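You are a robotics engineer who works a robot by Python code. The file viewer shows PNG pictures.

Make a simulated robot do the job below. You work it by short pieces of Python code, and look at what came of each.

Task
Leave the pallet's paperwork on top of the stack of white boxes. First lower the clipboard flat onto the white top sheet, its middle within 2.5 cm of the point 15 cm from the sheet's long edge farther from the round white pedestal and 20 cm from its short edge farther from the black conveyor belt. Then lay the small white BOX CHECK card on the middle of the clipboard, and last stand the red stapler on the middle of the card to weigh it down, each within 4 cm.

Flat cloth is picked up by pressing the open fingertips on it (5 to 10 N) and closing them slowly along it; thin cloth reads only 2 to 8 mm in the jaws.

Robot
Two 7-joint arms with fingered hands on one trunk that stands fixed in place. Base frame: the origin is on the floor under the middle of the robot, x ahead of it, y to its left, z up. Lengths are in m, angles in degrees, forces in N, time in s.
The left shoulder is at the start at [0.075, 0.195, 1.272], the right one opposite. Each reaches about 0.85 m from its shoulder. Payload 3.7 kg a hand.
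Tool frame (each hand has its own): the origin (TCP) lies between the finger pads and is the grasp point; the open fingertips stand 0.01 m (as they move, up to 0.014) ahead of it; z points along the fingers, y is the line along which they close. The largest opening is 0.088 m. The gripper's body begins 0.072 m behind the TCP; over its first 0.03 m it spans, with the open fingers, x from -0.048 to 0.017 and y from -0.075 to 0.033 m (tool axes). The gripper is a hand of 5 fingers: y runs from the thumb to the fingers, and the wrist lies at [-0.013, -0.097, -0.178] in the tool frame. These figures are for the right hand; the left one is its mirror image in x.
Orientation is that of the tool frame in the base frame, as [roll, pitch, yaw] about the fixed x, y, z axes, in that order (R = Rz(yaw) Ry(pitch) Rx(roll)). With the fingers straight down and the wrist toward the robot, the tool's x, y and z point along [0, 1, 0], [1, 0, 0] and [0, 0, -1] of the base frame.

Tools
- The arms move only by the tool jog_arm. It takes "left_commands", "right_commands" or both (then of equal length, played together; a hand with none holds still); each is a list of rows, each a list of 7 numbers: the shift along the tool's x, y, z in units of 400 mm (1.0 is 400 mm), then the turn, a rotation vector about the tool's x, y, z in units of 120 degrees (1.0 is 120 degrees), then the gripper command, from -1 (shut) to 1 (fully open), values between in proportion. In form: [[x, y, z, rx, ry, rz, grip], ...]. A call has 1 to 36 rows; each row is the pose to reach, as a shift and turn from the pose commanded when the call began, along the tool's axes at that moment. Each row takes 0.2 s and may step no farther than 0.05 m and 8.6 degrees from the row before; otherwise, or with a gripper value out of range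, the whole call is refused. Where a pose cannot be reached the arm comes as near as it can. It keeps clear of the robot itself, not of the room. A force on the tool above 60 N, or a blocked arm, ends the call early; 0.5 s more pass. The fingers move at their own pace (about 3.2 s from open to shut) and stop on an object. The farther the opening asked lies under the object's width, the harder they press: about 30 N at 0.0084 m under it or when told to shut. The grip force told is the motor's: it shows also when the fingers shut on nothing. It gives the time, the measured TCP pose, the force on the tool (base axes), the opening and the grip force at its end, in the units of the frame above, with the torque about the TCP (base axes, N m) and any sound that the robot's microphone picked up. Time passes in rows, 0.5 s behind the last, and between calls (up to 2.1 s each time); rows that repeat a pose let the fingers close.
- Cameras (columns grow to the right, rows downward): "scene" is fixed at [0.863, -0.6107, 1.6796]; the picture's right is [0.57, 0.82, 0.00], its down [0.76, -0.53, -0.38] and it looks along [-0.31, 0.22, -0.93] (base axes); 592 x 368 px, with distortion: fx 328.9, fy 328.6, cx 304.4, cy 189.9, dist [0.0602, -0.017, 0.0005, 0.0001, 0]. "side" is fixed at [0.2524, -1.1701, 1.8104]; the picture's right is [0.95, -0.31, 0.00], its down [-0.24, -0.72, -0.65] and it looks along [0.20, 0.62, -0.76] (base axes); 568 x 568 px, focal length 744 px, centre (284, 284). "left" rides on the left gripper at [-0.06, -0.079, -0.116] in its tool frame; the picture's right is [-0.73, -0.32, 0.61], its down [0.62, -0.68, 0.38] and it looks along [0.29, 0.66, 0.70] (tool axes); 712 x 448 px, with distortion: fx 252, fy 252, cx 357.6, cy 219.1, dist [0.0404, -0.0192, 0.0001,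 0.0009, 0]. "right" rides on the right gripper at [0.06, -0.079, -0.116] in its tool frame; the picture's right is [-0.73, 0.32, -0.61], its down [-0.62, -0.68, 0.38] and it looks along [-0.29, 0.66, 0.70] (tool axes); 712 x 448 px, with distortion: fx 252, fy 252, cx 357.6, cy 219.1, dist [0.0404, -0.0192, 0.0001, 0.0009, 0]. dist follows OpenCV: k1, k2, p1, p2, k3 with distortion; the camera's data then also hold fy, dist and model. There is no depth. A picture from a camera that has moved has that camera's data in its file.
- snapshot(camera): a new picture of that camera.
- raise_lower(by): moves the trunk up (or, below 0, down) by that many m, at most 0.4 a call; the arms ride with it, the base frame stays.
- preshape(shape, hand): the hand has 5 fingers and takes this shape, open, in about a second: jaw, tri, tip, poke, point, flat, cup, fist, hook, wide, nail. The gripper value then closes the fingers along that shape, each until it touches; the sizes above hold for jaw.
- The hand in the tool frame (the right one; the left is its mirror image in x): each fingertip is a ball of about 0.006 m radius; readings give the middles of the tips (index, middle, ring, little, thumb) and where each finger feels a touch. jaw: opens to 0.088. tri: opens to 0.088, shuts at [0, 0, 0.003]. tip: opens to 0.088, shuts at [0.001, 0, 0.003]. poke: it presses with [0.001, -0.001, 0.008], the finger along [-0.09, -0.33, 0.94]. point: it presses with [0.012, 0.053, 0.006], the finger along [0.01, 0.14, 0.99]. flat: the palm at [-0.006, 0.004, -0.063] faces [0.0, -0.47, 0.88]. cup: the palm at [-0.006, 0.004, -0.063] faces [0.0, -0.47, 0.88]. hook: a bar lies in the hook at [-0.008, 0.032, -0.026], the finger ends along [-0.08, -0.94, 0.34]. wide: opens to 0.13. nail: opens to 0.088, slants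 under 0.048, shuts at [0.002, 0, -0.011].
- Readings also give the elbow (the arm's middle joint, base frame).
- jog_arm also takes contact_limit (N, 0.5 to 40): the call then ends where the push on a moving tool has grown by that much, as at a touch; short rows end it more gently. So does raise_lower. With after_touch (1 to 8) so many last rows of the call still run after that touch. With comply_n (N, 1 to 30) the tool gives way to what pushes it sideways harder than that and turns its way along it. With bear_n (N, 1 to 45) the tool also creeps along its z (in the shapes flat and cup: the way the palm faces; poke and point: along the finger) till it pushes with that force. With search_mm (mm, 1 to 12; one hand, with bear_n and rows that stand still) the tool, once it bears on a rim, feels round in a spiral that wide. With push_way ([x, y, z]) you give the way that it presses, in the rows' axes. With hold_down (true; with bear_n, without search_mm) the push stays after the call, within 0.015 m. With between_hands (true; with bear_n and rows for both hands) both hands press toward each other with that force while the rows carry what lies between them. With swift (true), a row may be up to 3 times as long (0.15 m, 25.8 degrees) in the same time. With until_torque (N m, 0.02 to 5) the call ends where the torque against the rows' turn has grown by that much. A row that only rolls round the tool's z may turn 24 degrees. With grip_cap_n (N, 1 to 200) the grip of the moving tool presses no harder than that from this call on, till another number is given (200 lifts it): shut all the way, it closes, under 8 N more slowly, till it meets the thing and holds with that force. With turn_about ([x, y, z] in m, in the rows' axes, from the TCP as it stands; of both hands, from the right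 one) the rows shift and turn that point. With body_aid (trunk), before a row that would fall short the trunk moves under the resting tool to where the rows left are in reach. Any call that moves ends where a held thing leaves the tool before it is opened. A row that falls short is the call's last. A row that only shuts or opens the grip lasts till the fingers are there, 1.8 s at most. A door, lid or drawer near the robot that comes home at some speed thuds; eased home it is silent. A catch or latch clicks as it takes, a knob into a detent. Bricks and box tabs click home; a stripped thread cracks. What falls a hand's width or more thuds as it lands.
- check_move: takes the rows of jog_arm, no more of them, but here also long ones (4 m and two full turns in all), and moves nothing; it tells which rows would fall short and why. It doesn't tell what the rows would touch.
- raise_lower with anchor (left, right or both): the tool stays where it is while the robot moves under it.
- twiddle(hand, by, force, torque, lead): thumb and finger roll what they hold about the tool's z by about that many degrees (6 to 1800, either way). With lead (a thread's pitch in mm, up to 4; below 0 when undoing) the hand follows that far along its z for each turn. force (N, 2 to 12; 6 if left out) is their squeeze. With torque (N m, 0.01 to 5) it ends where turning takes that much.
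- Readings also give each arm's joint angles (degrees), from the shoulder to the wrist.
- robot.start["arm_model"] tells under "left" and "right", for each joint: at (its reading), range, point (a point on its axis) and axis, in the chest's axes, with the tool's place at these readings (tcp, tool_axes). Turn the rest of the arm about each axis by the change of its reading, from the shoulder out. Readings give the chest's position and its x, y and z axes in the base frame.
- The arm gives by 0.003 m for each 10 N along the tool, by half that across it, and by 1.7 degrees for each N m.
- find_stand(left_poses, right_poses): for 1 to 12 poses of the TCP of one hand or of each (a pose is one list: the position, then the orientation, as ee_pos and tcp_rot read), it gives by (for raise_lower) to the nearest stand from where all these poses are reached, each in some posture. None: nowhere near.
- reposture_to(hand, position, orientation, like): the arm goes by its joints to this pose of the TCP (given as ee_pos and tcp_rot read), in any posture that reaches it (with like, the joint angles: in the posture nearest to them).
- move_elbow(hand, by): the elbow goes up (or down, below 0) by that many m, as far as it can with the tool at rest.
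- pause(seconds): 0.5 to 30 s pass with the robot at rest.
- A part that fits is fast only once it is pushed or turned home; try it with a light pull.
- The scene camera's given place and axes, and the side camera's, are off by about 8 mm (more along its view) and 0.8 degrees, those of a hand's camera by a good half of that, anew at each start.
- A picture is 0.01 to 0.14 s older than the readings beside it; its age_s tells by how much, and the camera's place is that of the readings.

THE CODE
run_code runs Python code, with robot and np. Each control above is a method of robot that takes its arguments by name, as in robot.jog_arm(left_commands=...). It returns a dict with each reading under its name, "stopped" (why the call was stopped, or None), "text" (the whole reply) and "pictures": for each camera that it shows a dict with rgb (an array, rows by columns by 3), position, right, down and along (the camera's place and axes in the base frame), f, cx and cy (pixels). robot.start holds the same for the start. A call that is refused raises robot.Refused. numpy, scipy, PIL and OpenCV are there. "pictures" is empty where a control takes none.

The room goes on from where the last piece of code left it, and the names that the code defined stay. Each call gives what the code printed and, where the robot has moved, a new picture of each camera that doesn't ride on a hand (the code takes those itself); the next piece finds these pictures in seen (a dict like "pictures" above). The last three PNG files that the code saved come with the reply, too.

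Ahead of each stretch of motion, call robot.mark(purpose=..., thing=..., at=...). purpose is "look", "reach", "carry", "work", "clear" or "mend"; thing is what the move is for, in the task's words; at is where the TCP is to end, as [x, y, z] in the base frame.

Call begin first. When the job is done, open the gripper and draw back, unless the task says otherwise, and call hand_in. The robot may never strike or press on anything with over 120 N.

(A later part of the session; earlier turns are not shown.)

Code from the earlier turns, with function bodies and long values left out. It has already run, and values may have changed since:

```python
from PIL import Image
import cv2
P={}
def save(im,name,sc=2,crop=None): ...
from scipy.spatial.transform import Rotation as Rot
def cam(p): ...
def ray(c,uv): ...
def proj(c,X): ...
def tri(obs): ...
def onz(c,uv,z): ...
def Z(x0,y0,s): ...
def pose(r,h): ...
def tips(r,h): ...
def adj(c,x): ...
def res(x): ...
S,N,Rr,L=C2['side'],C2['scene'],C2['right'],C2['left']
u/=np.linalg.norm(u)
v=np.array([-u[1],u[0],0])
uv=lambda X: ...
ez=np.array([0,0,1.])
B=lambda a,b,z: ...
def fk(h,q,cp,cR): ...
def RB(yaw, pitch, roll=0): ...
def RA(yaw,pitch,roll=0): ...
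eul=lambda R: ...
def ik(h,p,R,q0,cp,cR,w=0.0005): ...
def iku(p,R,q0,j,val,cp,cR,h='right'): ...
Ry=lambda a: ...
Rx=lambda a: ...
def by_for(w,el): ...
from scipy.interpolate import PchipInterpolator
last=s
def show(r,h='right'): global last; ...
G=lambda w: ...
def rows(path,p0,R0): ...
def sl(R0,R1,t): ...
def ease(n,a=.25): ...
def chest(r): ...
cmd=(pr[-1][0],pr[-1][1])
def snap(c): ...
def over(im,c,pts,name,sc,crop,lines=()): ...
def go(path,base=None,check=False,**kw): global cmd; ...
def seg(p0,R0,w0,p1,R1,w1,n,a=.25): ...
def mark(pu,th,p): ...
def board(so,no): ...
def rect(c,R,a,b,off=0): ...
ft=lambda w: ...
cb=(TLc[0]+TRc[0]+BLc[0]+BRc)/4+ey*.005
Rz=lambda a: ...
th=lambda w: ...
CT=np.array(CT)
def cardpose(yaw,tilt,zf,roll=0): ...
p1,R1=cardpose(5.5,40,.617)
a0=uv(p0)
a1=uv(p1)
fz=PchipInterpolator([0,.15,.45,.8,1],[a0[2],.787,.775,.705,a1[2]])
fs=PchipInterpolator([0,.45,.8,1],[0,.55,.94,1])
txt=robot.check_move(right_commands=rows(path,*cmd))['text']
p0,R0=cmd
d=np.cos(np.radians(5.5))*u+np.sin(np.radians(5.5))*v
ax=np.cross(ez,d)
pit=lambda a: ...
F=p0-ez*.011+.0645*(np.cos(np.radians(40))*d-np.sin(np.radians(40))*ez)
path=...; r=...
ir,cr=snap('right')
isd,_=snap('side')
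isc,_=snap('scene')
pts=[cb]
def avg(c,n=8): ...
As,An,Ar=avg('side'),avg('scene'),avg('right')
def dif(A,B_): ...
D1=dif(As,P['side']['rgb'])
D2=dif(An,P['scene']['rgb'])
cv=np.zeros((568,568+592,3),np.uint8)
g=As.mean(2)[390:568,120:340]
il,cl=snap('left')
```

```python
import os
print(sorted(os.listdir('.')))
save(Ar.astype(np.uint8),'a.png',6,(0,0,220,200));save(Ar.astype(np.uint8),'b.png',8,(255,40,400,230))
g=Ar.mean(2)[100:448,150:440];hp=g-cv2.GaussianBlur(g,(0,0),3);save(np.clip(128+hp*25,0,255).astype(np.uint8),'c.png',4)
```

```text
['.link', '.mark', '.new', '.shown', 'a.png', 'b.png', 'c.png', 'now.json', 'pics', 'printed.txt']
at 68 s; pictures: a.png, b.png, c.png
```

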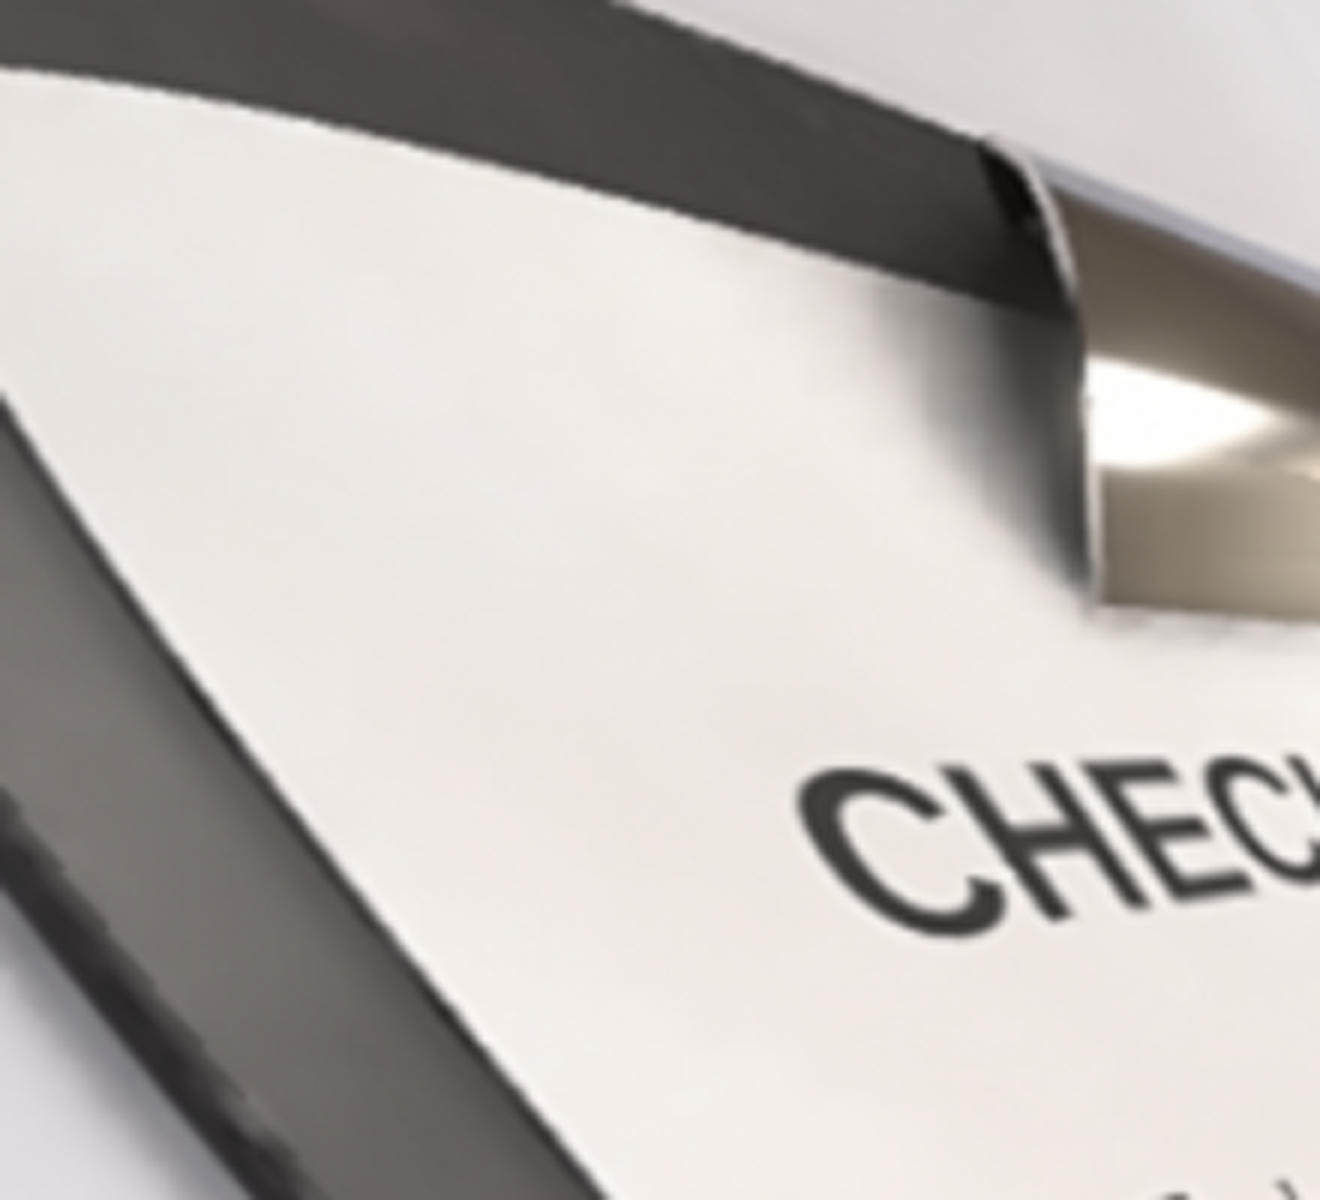

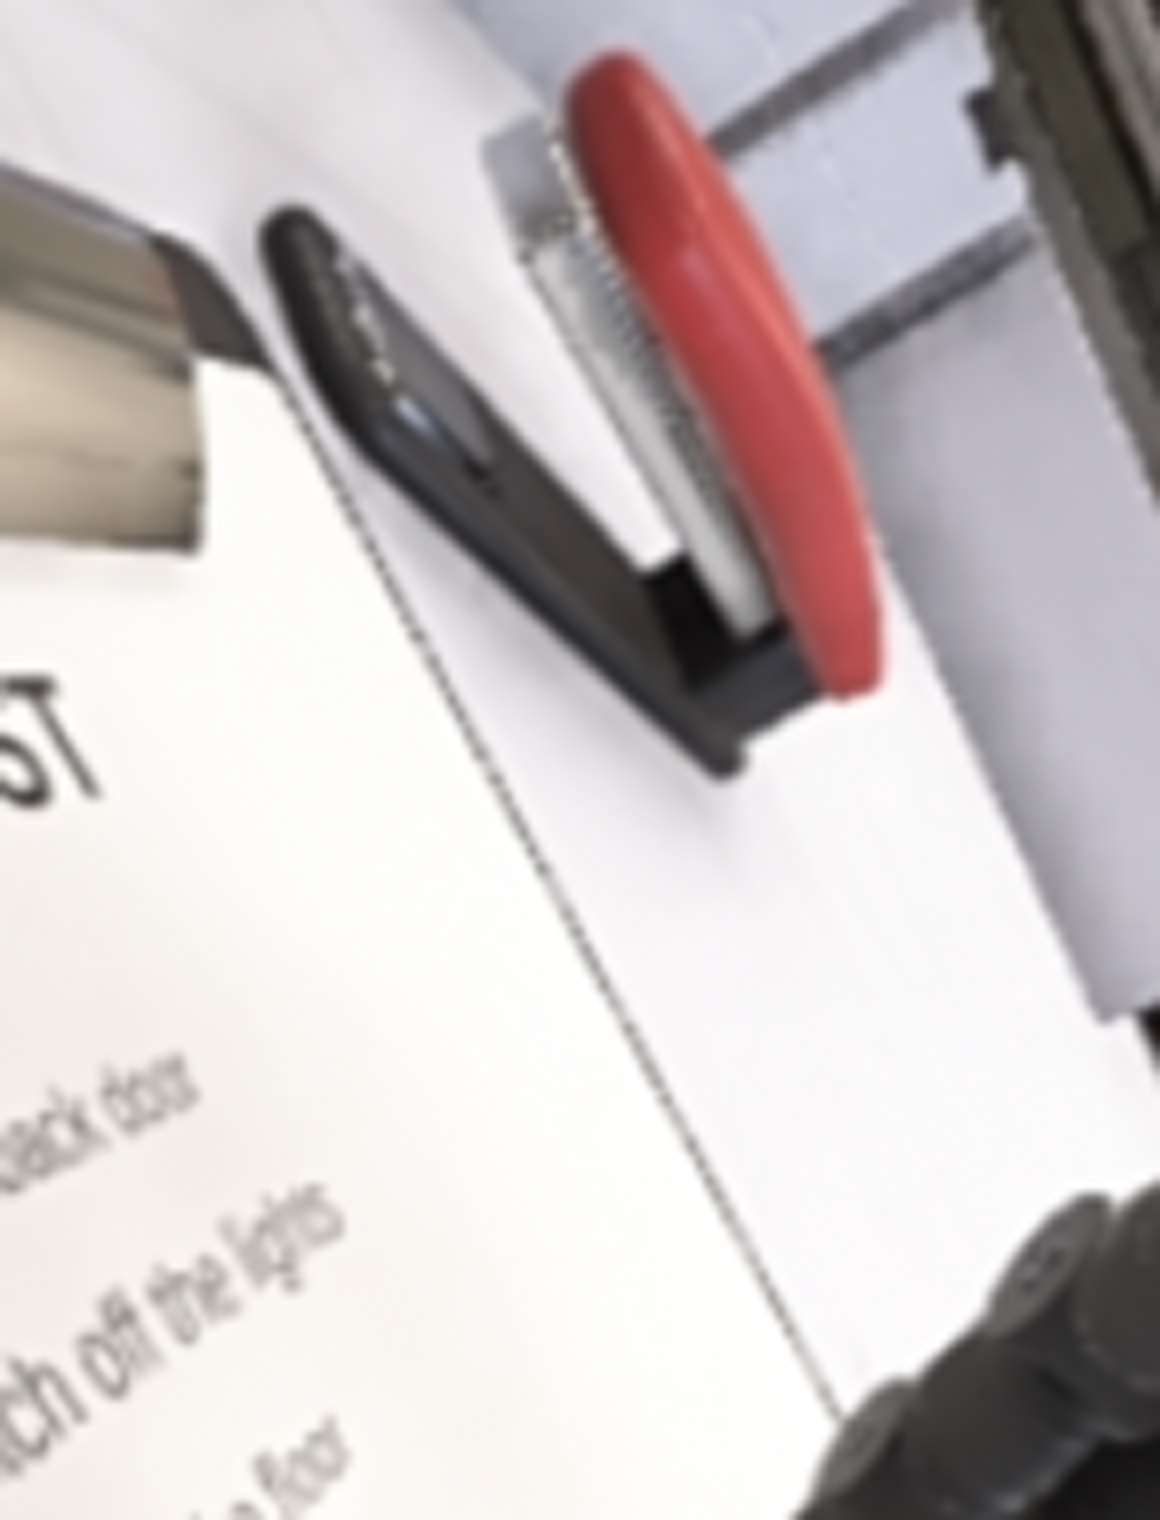

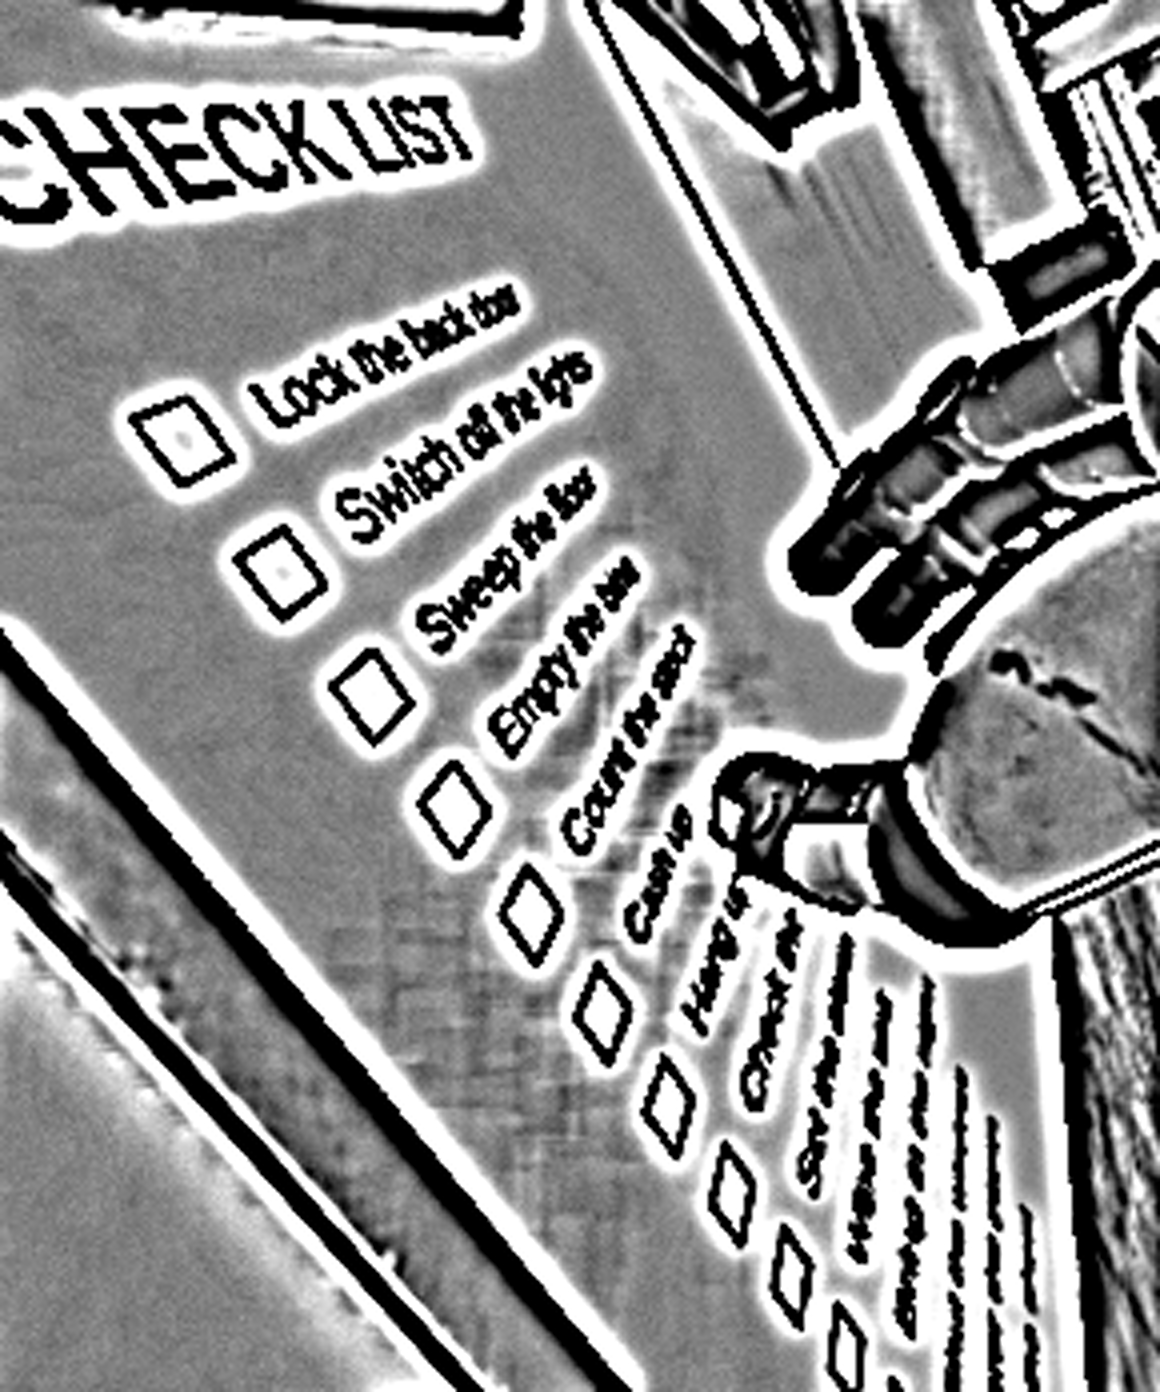

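```python
print(sorted(f for f in os.listdir('pics') if f.endswith('.png')))
```

```text
['000_left.png', '000_right.png', '000_scene.png', '000_side.png', '001_scene.png', '001_side.png', '002_scene.png', '003_side.png', '004_left.png', '005_right.png', '014_scene.png', '014_side.png', '030_scene.png', '030_side.png', '070_scene.png', '070_side.png', '072_scene.png', '072_side.png', '074_scene.png', '074_side.png', '076_scene.png', '076_side.png', '078_scene.png', '078_side.png', '080_right.png', '081_left.png', '082_side.png', '083_scene.png', '083_side.png', '084_scene.png', '087_left.png', '088_side.png', '089_scene.png', '089_side.png', '091_left.png', '092_side.png', '093_scene.png', '094_scene.png', '094_side.png', '096_scene.png', '096_side.png', '098_right.png', '099_side.png', '100_scene.png', '101_scene.png', '101_side.png', '104_right.png', '105_scene.png', '105_side.png', '107_right.png', '108_side.png', '109_scene.png', '110_scene.png', '110_side.png', '112_scene.png', '112_side.png', '115_right.png', '116_left.png', '117_scene.png', '117_side.png', '119_scene.png', '119_side.png', '121_right.png', '122_side.png', '123_scene.png', '123_side.png', '125_scene.png', '125_side.png', '128_right.png', '129_left.png', '130_scene.png', '130_side.png', '132_right.png', '133_side.png', '134_scene.png', '134_side.png', '136_right.png', '137_side.png', '138_scene.png', '138_side.png', '140_scene.png', '140_side.png', '142_right.png', '143_side.png', '144_scene.png', '145_scene.png', '145_side.png', '148_right.png', '149_side.png', '150_scene.png', '151_scene.png', '151_side.png', '153_right.png', '154_side.png', '155_scene.png', '156_scene.png', '156_side.png', '159_right.png', '160_side.png', '161_scene.png', '162_scene.png', '162_side.png', '165_right.png', '166_side.png',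 '167_scene.png', '168_scene.png', '168_side.png', '169_side.png', '170_side.png', '171_side.png', '172_side.png', '173_side.png', '174_side.png', '175_side.png', '176_side.png', '177_scene.png', '178_scene.png', '179_scene.png', '180_scene.png', '181_scene.png', '182_scene.png', '183_scene.png', '184_scene.png', '185_right.png', '186_right.png', '187_right.png', '188_right.png', '189_right.png', '190_right.png', '191_right.png', '192_right.png', '193_left.png']
at 68 s; pictures: none, as the robot has not moved
```

```python
ld=lambda f:np.array(Image.open('pics/'+f).convert('RGB')).astype(float)
Bs=np.mean([ld(f) for f in('117_side.png','119_side.png','122_side.png','123_side.png','130_side.png','133_side.png')],0);B2=np.mean([ld(f) for f in('160_side.png','162_side.png')],0)
def shift(A,B_,box):
    x0,y0,x1,y1=box;a=cv2.GaussianBlur(A.mean(2),(0,0),.8);b=cv2.GaussianBlur(B_.mean(2),(0,0),.8);gy,gx=np.gradient(b)
    c=lambda m:m[y0:y1,x0:x1].ravel();yy,xx=np.mgrid[:568,:568]
    M=np.c_[-c(gx),-c(gy),c(b),np.ones_like(c(b)),c(b*(xx-x0)),c(b*(yy-y0))];return np.linalg.lstsq(M,c(a),rcond=None)[0][:2]
for nme,box in dict(TL=(208,394,240,415),TR=(305,428,335,465),BL=(126,530,165,566),right=(270,520,300,565),stapler=(370,480,412,520),tape=(365,348,425,385)).items():
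    print(nme,'now-before',shift(As,Bs,box),'hover-before',shift(B2,Bs,box))
print('1 mm up gives',proj(S,cb+ez*.001)-proj(S,cb))
save(np.clip(128+6*(As-Bs),0,255).astype(np.uint8),'a.png',5,(110,380,420,568))
save(ld('159_right.png').astype(np.uint8),'b.png',5,(0,0,290,220));save(ld('098_right.png').astype(np.uint8),'c.png',6,(50,0,260,210))
```

```text
TL now-before [ 0.0186 -0.0274] hover-before [-0.0204 -0.0024]
TR now-before [-0.0033  0.0047] hover-before [-0.0206 -0.0105]
BL now-before [-0.0212 -0.0617] hover-before [-0.0136 -0.0071]
right now-before [-0.074   0.1074] hover-before [-0.0601  0.0758]
stapler now-before [-0.021  -0.0531] hover-before [ 0.004  -0.0017]
tape now-before [-0.0014  0.0223] hover-before [-0.0031  0.0492]
1 mm up gives [[-0.0312 -0.2545]]
at 68 s; pictures: a.png, b.png, c.png
```

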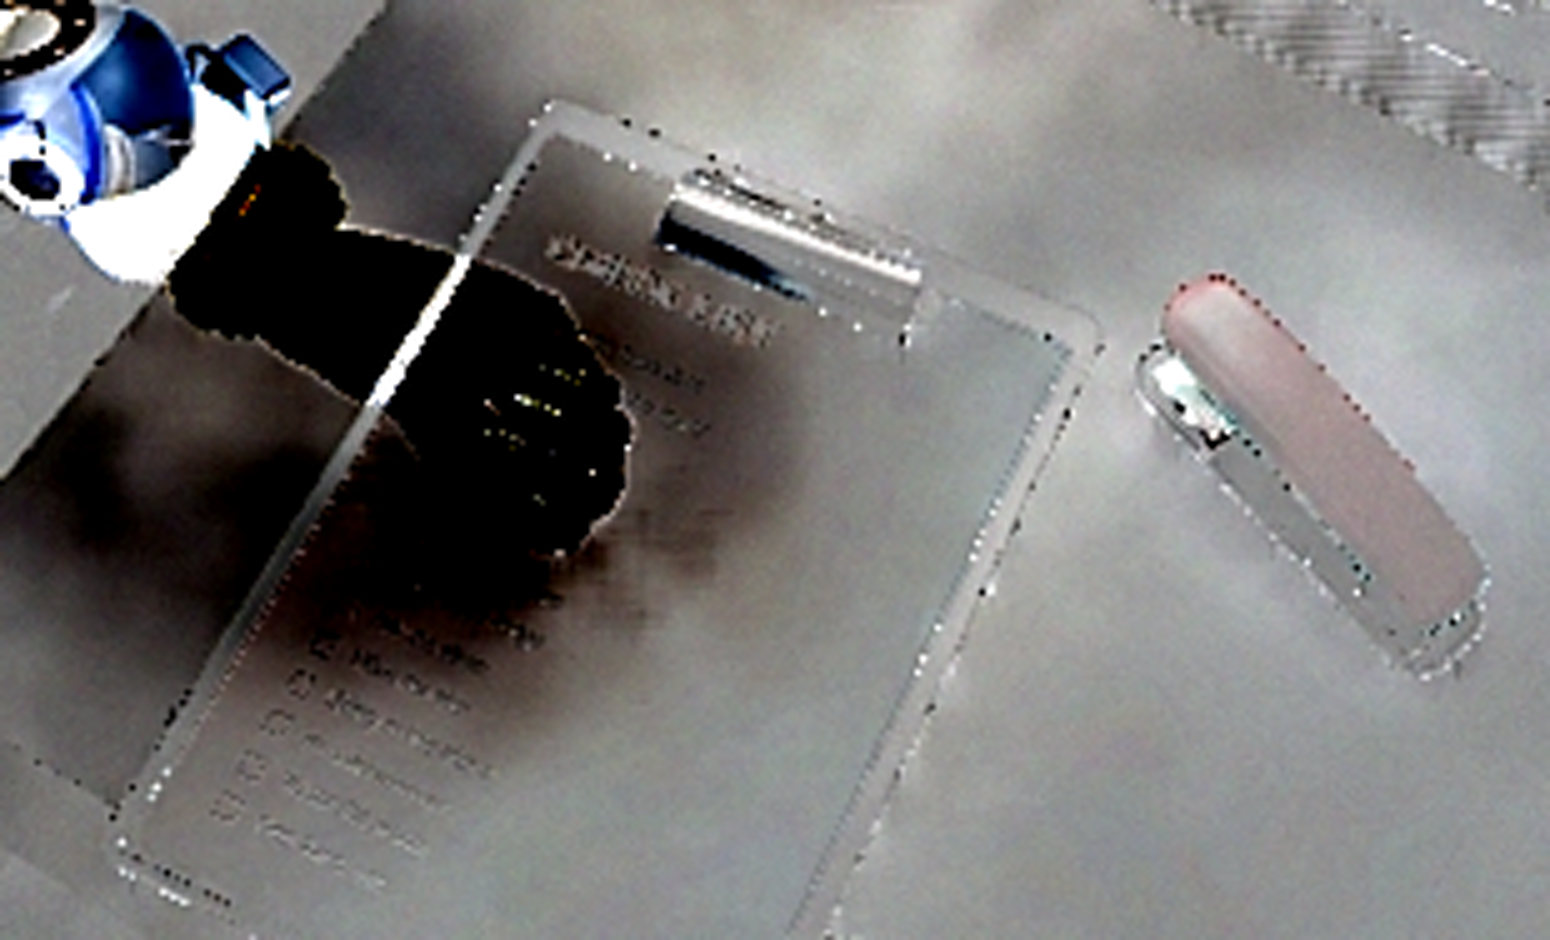

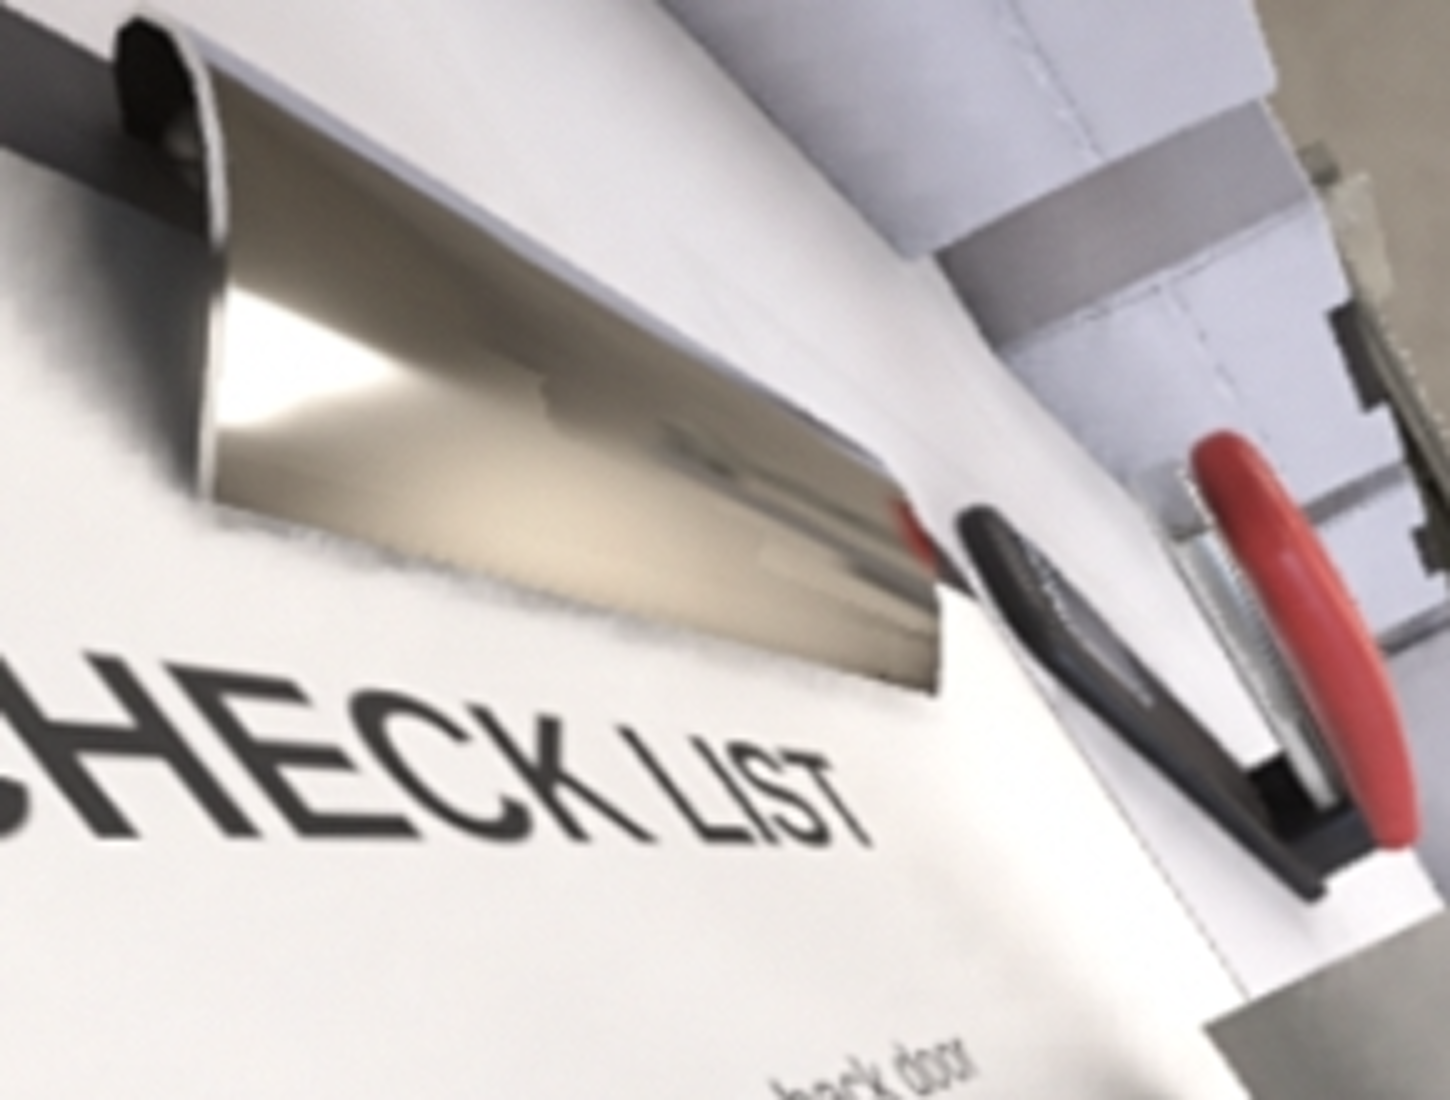

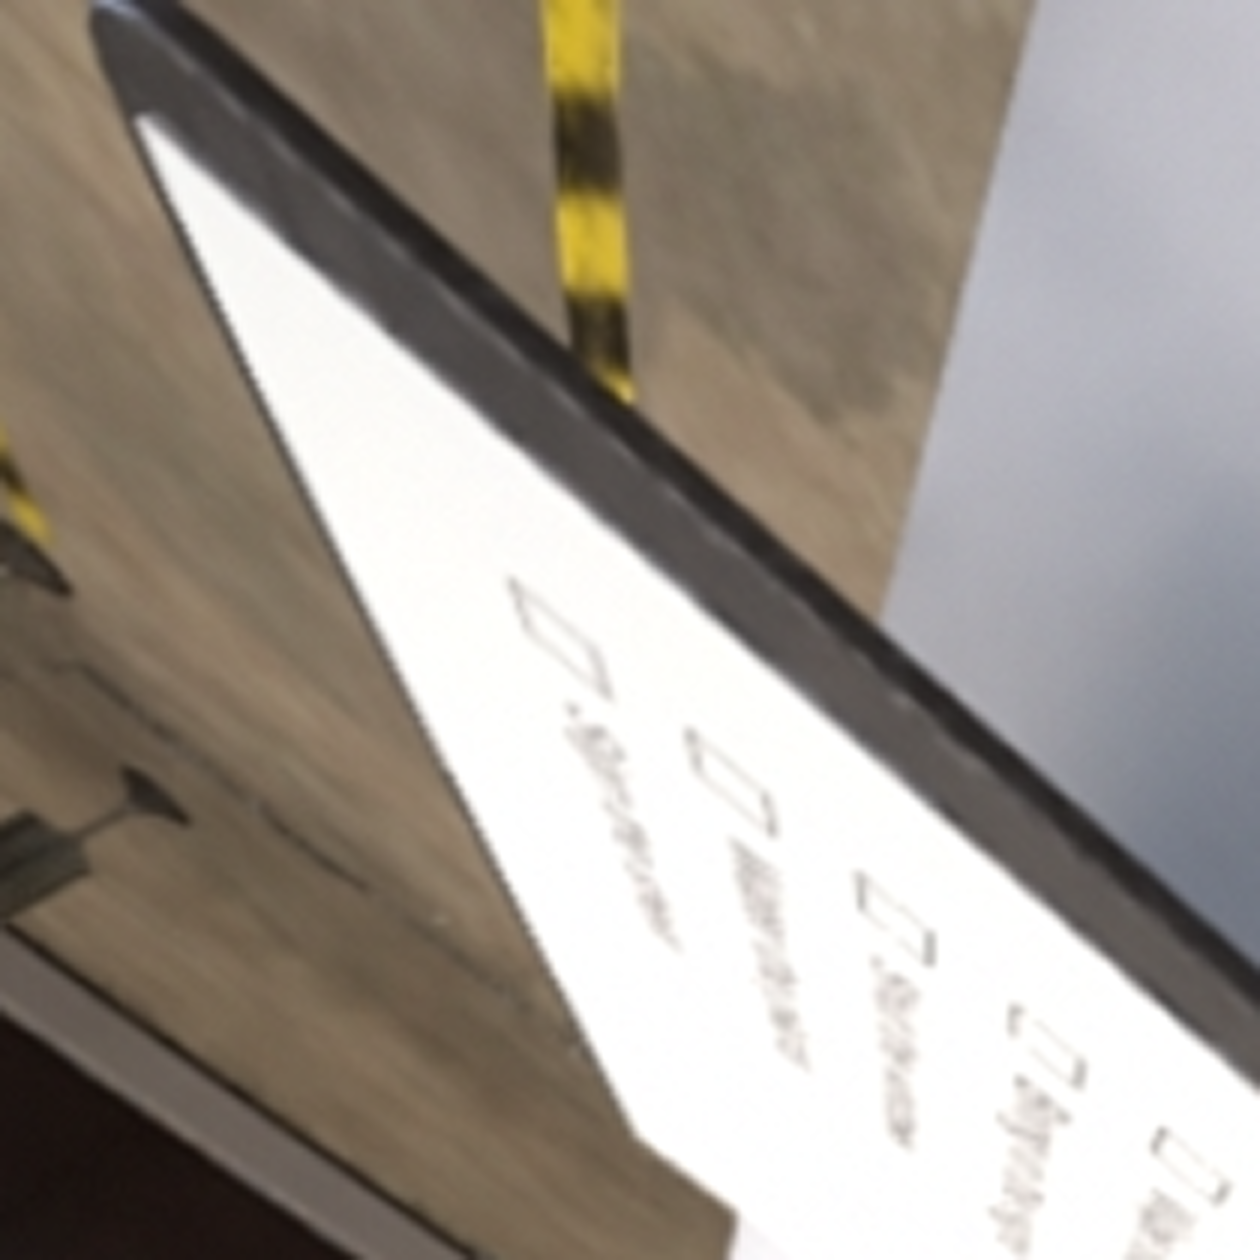

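```python
from scipy.ndimage import map_coordinates
dd=np.cos(np.radians(5.44))*u+np.sin(np.radians(5.44))*v;ee=np.cross(ez,dd)
print('cam',(cr['t']-cb)@dd,(cr['t']-cb)@ee,cr['t'][2])
def rectify(im,c,xs,ys,z):
    X=np.array([[cb*[1,1,0]+dd*x+ee*y+ez*z for x in xs] for y in ys]).reshape(-1,3);q=proj(c,X)-.5
    return map_coordinates(im.mean(2),[q[:,1],q[:,0]],order=3).reshape(len(ys),len(xs))
for xs,ys in((np.arange(-.124,-.098,.0005),np.arange(.058,.064,.001)),(np.arange(.08,.135,.001),np.arange(.07,.09,.001))):
    print([(round(x*1000,1),int(g)) for x,g in zip(xs.tolist(),rectify(Ar,cr,xs,ys,.605).mean(0))])
for nme,im,c in(('side',Bs,S),('scene',ld('117_scene.png'),N)):
  for xs in(np.arange(-.128,-.094,.002),np.arange(.094,.128,.002)):
    print(nme,[(round(x*1000),int(g)) for x,g in zip(xs.tolist(),rectify(im,c,xs,np.arange(-.1,.1,.002),.605).mean(0))])
```

```text
cam -0.15836996251382313 0.06652596804152025 0.6855933092918061
[(-124.0, 243), (-123.5, 243), (-123.0, 242), (-122.5, 242), (-122.0, 242), (-121.5, 242), (-121.0, 241), (-120.5, 241), (-120.0, 241), (-119.5, 241), (-119.0, 240), (-118.5, 239), (-118.0, 239), (-117.5, 239), (-117.0, 239), (-116.5, 238), (-116.0, 235), (-115.5, 231), (-115.0, 224), (-114.5, 213), (-114.0, 196), (-113.5, 175), (-113.0, 159), (-112.5, 155), (-112.0, 73), (-111.5, 48), (-111.0, 50), (-110.5, 69), (-110.0, 82), (-109.5, 103), (-109.0, 103), (-108.5, 104), (-108.0, 104), (-107.5, 104), (-107.0, 104), (-106.5, 103), (-106.0, 102), (-105.5, 101), (-105.0, 100), (-104.5, 99), (-104.0, 96), (-103.5, 92), (-103.0, 88), (-102.5, 86), (-102.0, 76), (-101.5, 86), (-101.0, 219), (-100.5, 249), (-100.0, 246), (-99.5, 246), (-99.0, 246), (-98.5, 246)]
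[(80.0, 253), (81.0, 253), (82.0, 253), (83.0, 253), (84.0, 253), (85.0, 253), (86.0, 253), (87.0, 253), (88.0, 253), (89.0, 253), (90.0, 253), (91.0, 253), (92.0, 253), (93.0, 253), (94.0, 253), (95.0, 253), (96.0, 253), (97.0, 253), (98.0, 253), (99.0, 253), (100.0, 254), (101.0, 254), (102.0, 254), (103.0, 252), (104.0, 247), (105.0, 237), (106.0, 223), (107.0, 207), (108.0, 192), (109.0, 183), (110.0, 181), (111.0, 187), (112.0, 199), (113.0, 214), (114.0, 227), (115.0, 237), (116.0, 243), (117.0, 246), (118.0, 247), (119.0, 247), (120.0, 247), (121.0, 246), (122.0, 246), (123.0, 245), (124.0, 245), (125.0, 245), (126.0, 244), (127.0, 244), (128.0, 244), (129.0, 244), (130.0, 244), (131.0, 244), (132.0, 244), (133.0, 243), (134.0, 243), (135.0, 243)]
side [(-128, 204), (-126, 204), (-124, 203), (-122, 201), (-120, 200), (-118, 198), (-116, 198), (-114, 212), (-112, 112), (-110, 56), (-108, 61), (-106, 72), (-104, 206), (-102, 227), (-100, 219), (-98, 219), (-96, 220)]
side [(94, 217), (96, 215), (98, 215), (100, 212), (102, 212), (104, 224), (106, 118), (108, 53), (110, 62), (112, 54), (114, 89), (116, 187), (118, 177), (120, 179), (122, 180), (124, 183), (126, 184)]
scene [(-128, 252), (-126, 252), (-124, 251), (-122, 250), (-120, 250), (-118, 256), (-116, 259), (-114, 233), (-112, 164), (-110, 87), (-108, 61), (-106, 113), (-104, 199), (-102, 253), (-100, 262), (-98, 254), (-96, 252)]
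scene [(94, 254), (96, 255), (98, 253), (100, 253), (102, 261), (104, 252), (106, 189), (108, 101), (110, 53), (112, 55), (114, 103), (116, 189), (118, 252), (120, 260), (122, 251), (124, 251), (126, 252)]
at 68 s; pictures: none, as the robot has not moved
```

```python
sa=.937*u-.349*v;sa/=np.linalg.norm(sa);sn=np.cross(ez,sa)
h=Z(255,40,8)
def onn(c,q,nn):
    d_=ray(c,q);X=c['t']+d_*(nn-c['t']@sn)/(d_@sn);return np.array([X@sa,X[2]])
print('red lower',[onn(cr,h(*q),.279) for q in[(625,262),(690,410),(760,560),(832,695)]])
print('red top',[onn(cr,h(*q),.292) for q in[(710,160),(810,340),(870,520),(884,660)]])
print('base bottom',[onn(cr,h(*q),.277) for q in[(370,465),(540,625),(715,778)]])
Rs=RA(69.6,90);ps=sa*.8165+sn*.2955+ez*.70
p0,R0=pose(last,'right');print(np.degrees(Rot.from_matrix(R0.T@Rs).magnitude()))
fz=PchipInterpolator([0,.2,.6,.85,1],[p0[2],.675,.722,.718,.70]);fs=PchipInterpolator([0,.2,.6,.85,1],[0,.07,.62,.93,1]);path=[]
for t in ease(15,.2):
    k=float(fs(t));p=p0+(ps-p0)*k;p[2]=fz(t);path.append((p,sl(R0,Rs,t),.028+.036*min(1,t*1.3)))
go(path+[(ps-ez*.03,Rs,.064),(ps-ez*.06,Rs,.064)],check=True)
```

```text
red lower [array([0.7528, 0.6459]), array([0.7844, 0.6412]), array([0.8258, 0.6357]), array([0.8762, 0.6305])]
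red top [array([0.7617, 0.66  ]), array([0.8034, 0.659 ]), array([0.8533, 0.6519]), array([0.8984, 0.6393])]
base bottom [array([0.7556, 0.6024]), array([0.8066, 0.6019]), array([0.878, 0.603])]
58.507697896760384
every row is in reach
right fingertips at the last pose, as now bent (base frame): [[0.588, -0.642, 0.638], [0.594, -0.656, 0.638], [0.599, -0.668, 0.641], [0.605, -0.679, 0.651], [0.553, -0.661, 0.639]]
at 68 s; pictures: scene, side
```

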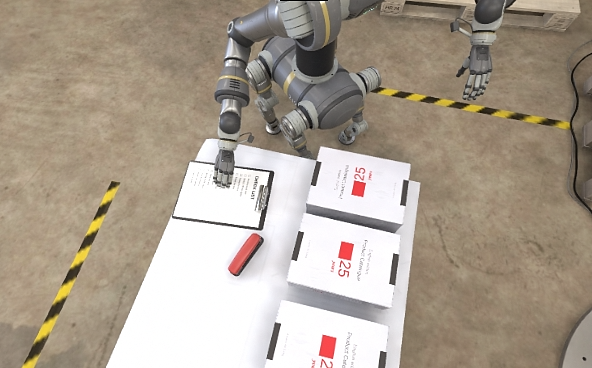

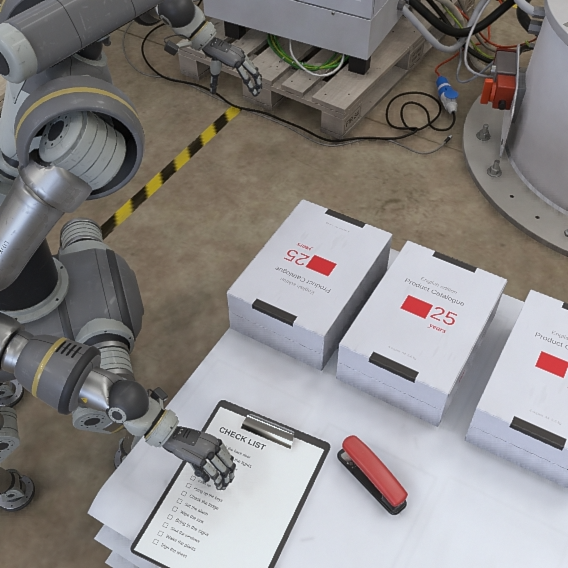

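```python
mark('reach','red stapler',ps-ez*.0555)
r=go(path)
ir,cr=snap('right');isd,_=snap('side');isc,_=snap('scene')
pts=[sa*x+sn*y+ez*.604 for x in(.7404,.892) for y in(.277,.314)]+[sa*.8165+sn*.2955+ez*.657]
over(ir,cr,pts,'a.png',2,(0,0,712,448));over(isd,S,pts,'b.png',4,(120,340,460,568))
```

```text
t 72.0 stopped None | uvz [ 0.8689 -0.0086  0.7014] z-axis [ 0.0004  0.011  -0.9999] F [0.0, 0.8, -0.3] T [-0.02, 0.0, 0.01] open 0.062 gf 0.0 q [-55.3, 96.3, 51.1, 55.2, 164.6, -44.7, -89.3] elbow [0.2901, -0.5238, 1.0362]
   right joints allow a turn about the tool's z of [20.0, -10.0]
at 72 s; pictures: scene, side, a.png, b.png
```

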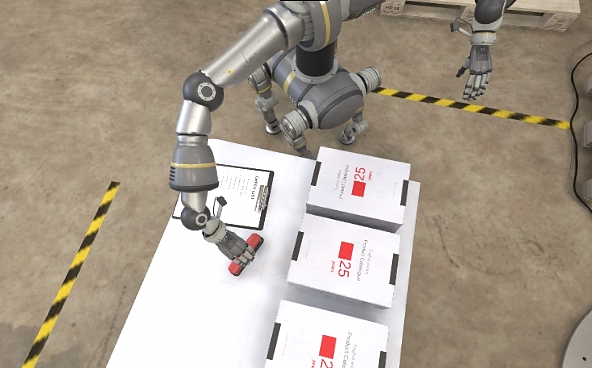

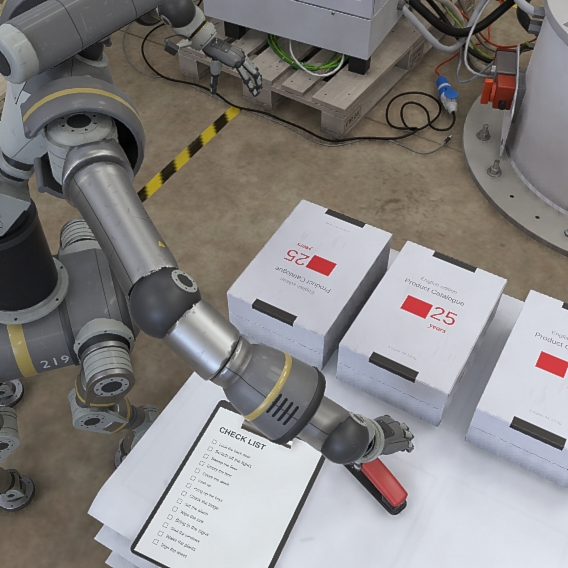

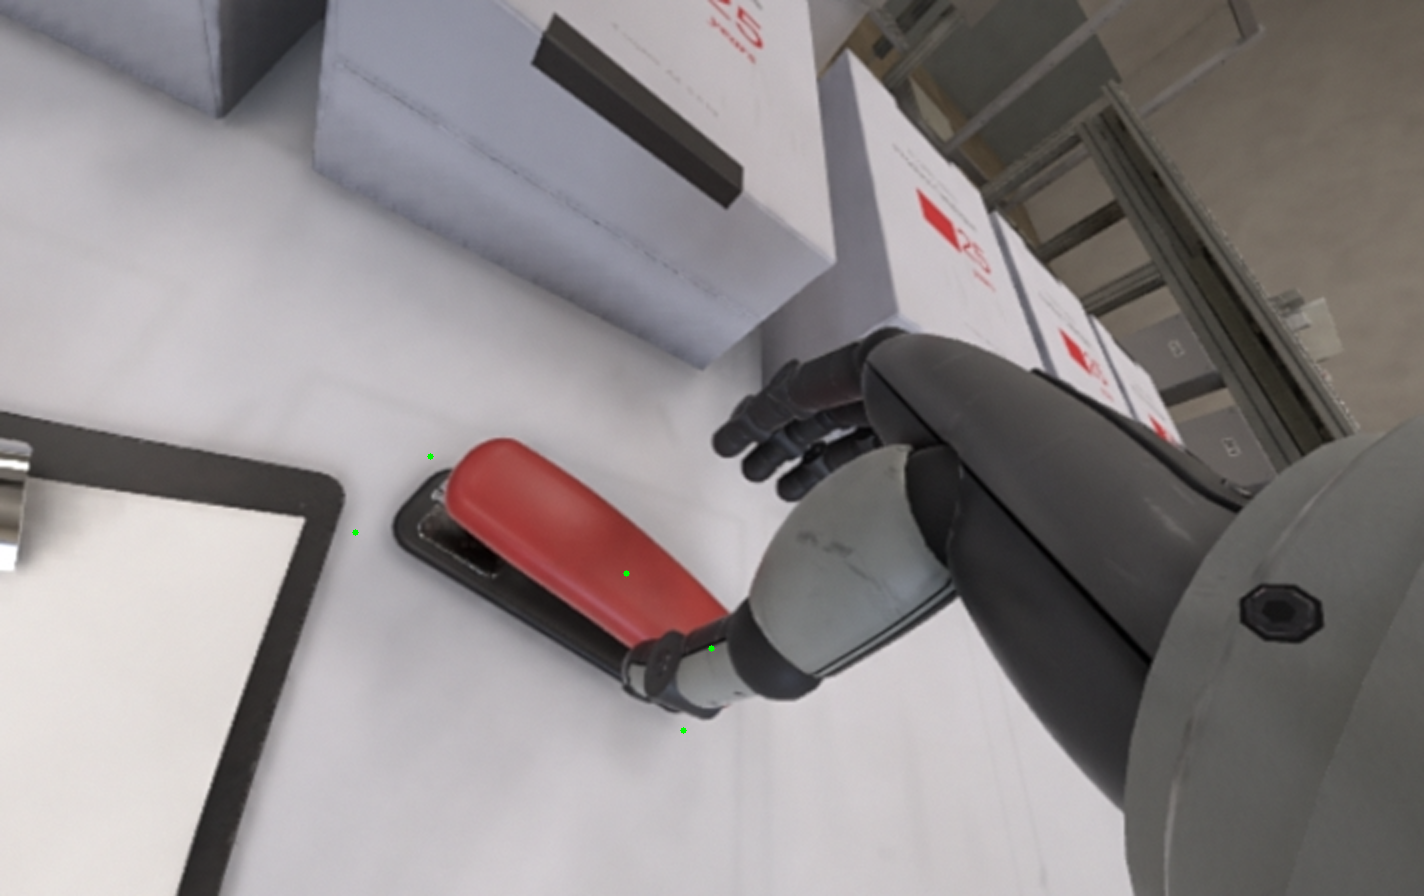

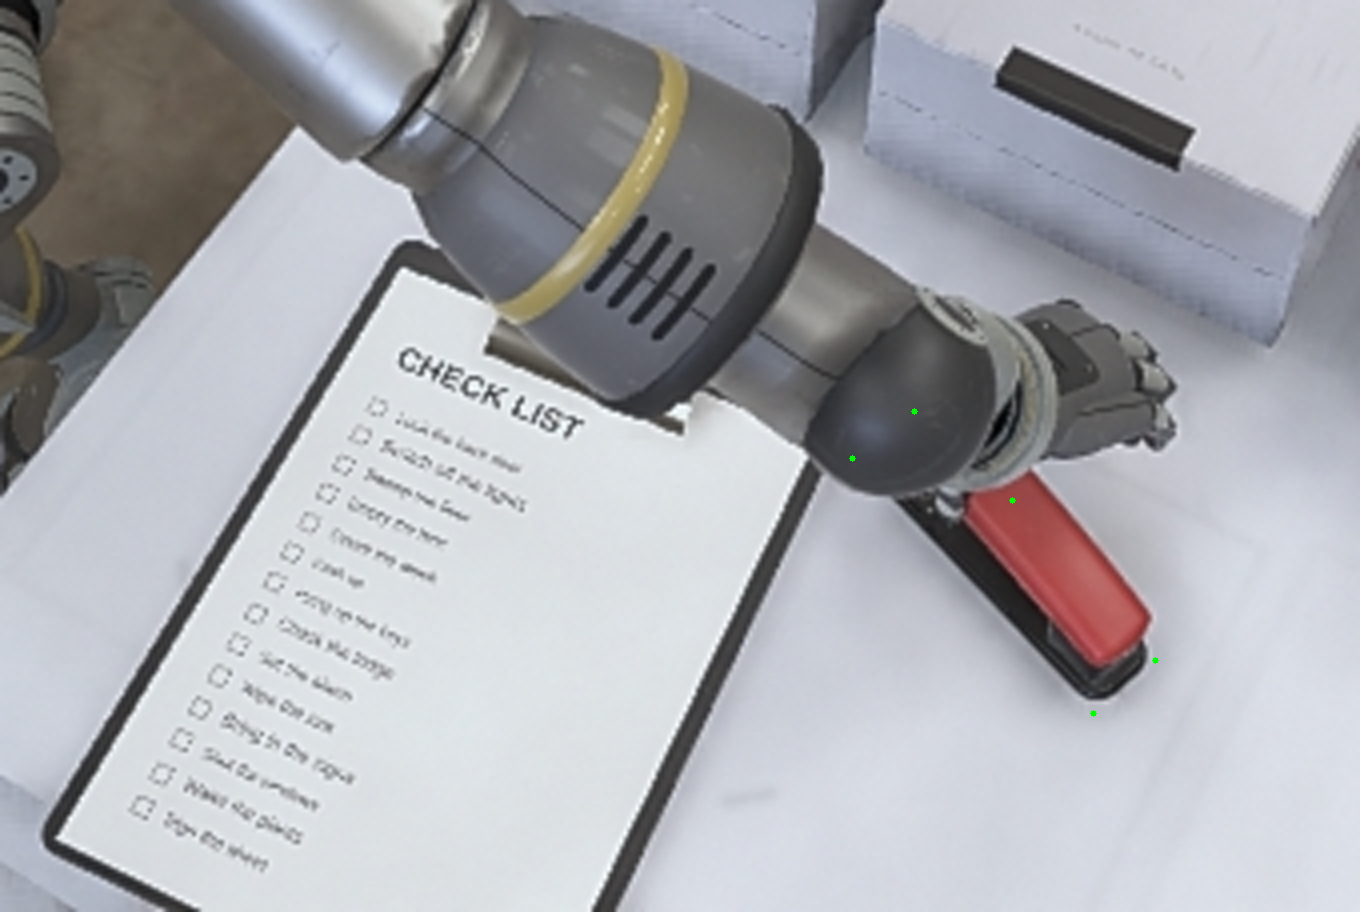

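```python
p0,R0=pose(last,'right');pgs=sa*.8175+sn*.296+ez*.6445
path=seg(p0,R0,.062,pgs,Rs,.054,7)
txt=robot.check_move(right_commands=rows(path,p0,R0))['text'];print(txt)
if txt.startswith('every'):
    r=go(path)
    if not r['stopped'] and np.linalg.norm(pose(r,'right')[0]-pgs)<.004:
        r=go([(pgs,Rs,0)]*2,base=cmd,grip_cap_n=20);print(r['right_fingertips'])
ir,cr=snap('right');isc,_=snap('scene')
over(ir,cr,pts,'a.png',2,(0,0,712,448));over(isc,N,pts,'b.png',8,(170,180,310,300))
```

```text
right hand would fall short: row 3, 4, 5, 6, 7 (row 3: joint 1, 5 at its end (1 is at the shoulder); short by 0.011 m and 0.0 degrees; another posture of the arm reaches the last pose; with body_aid the robot looks for a place from which the rows are in reach)
right fingertips at the last pose, as now bent (base frame): [[0.606, -0.636, 0.641], [0.611, -0.649, 0.641], [0.616, -0.663, 0.644], [0.621, -0.674, 0.656], [0.536, -0.669, 0.642]]
at 72 s; pictures: scene, side, a.png, b.png
```

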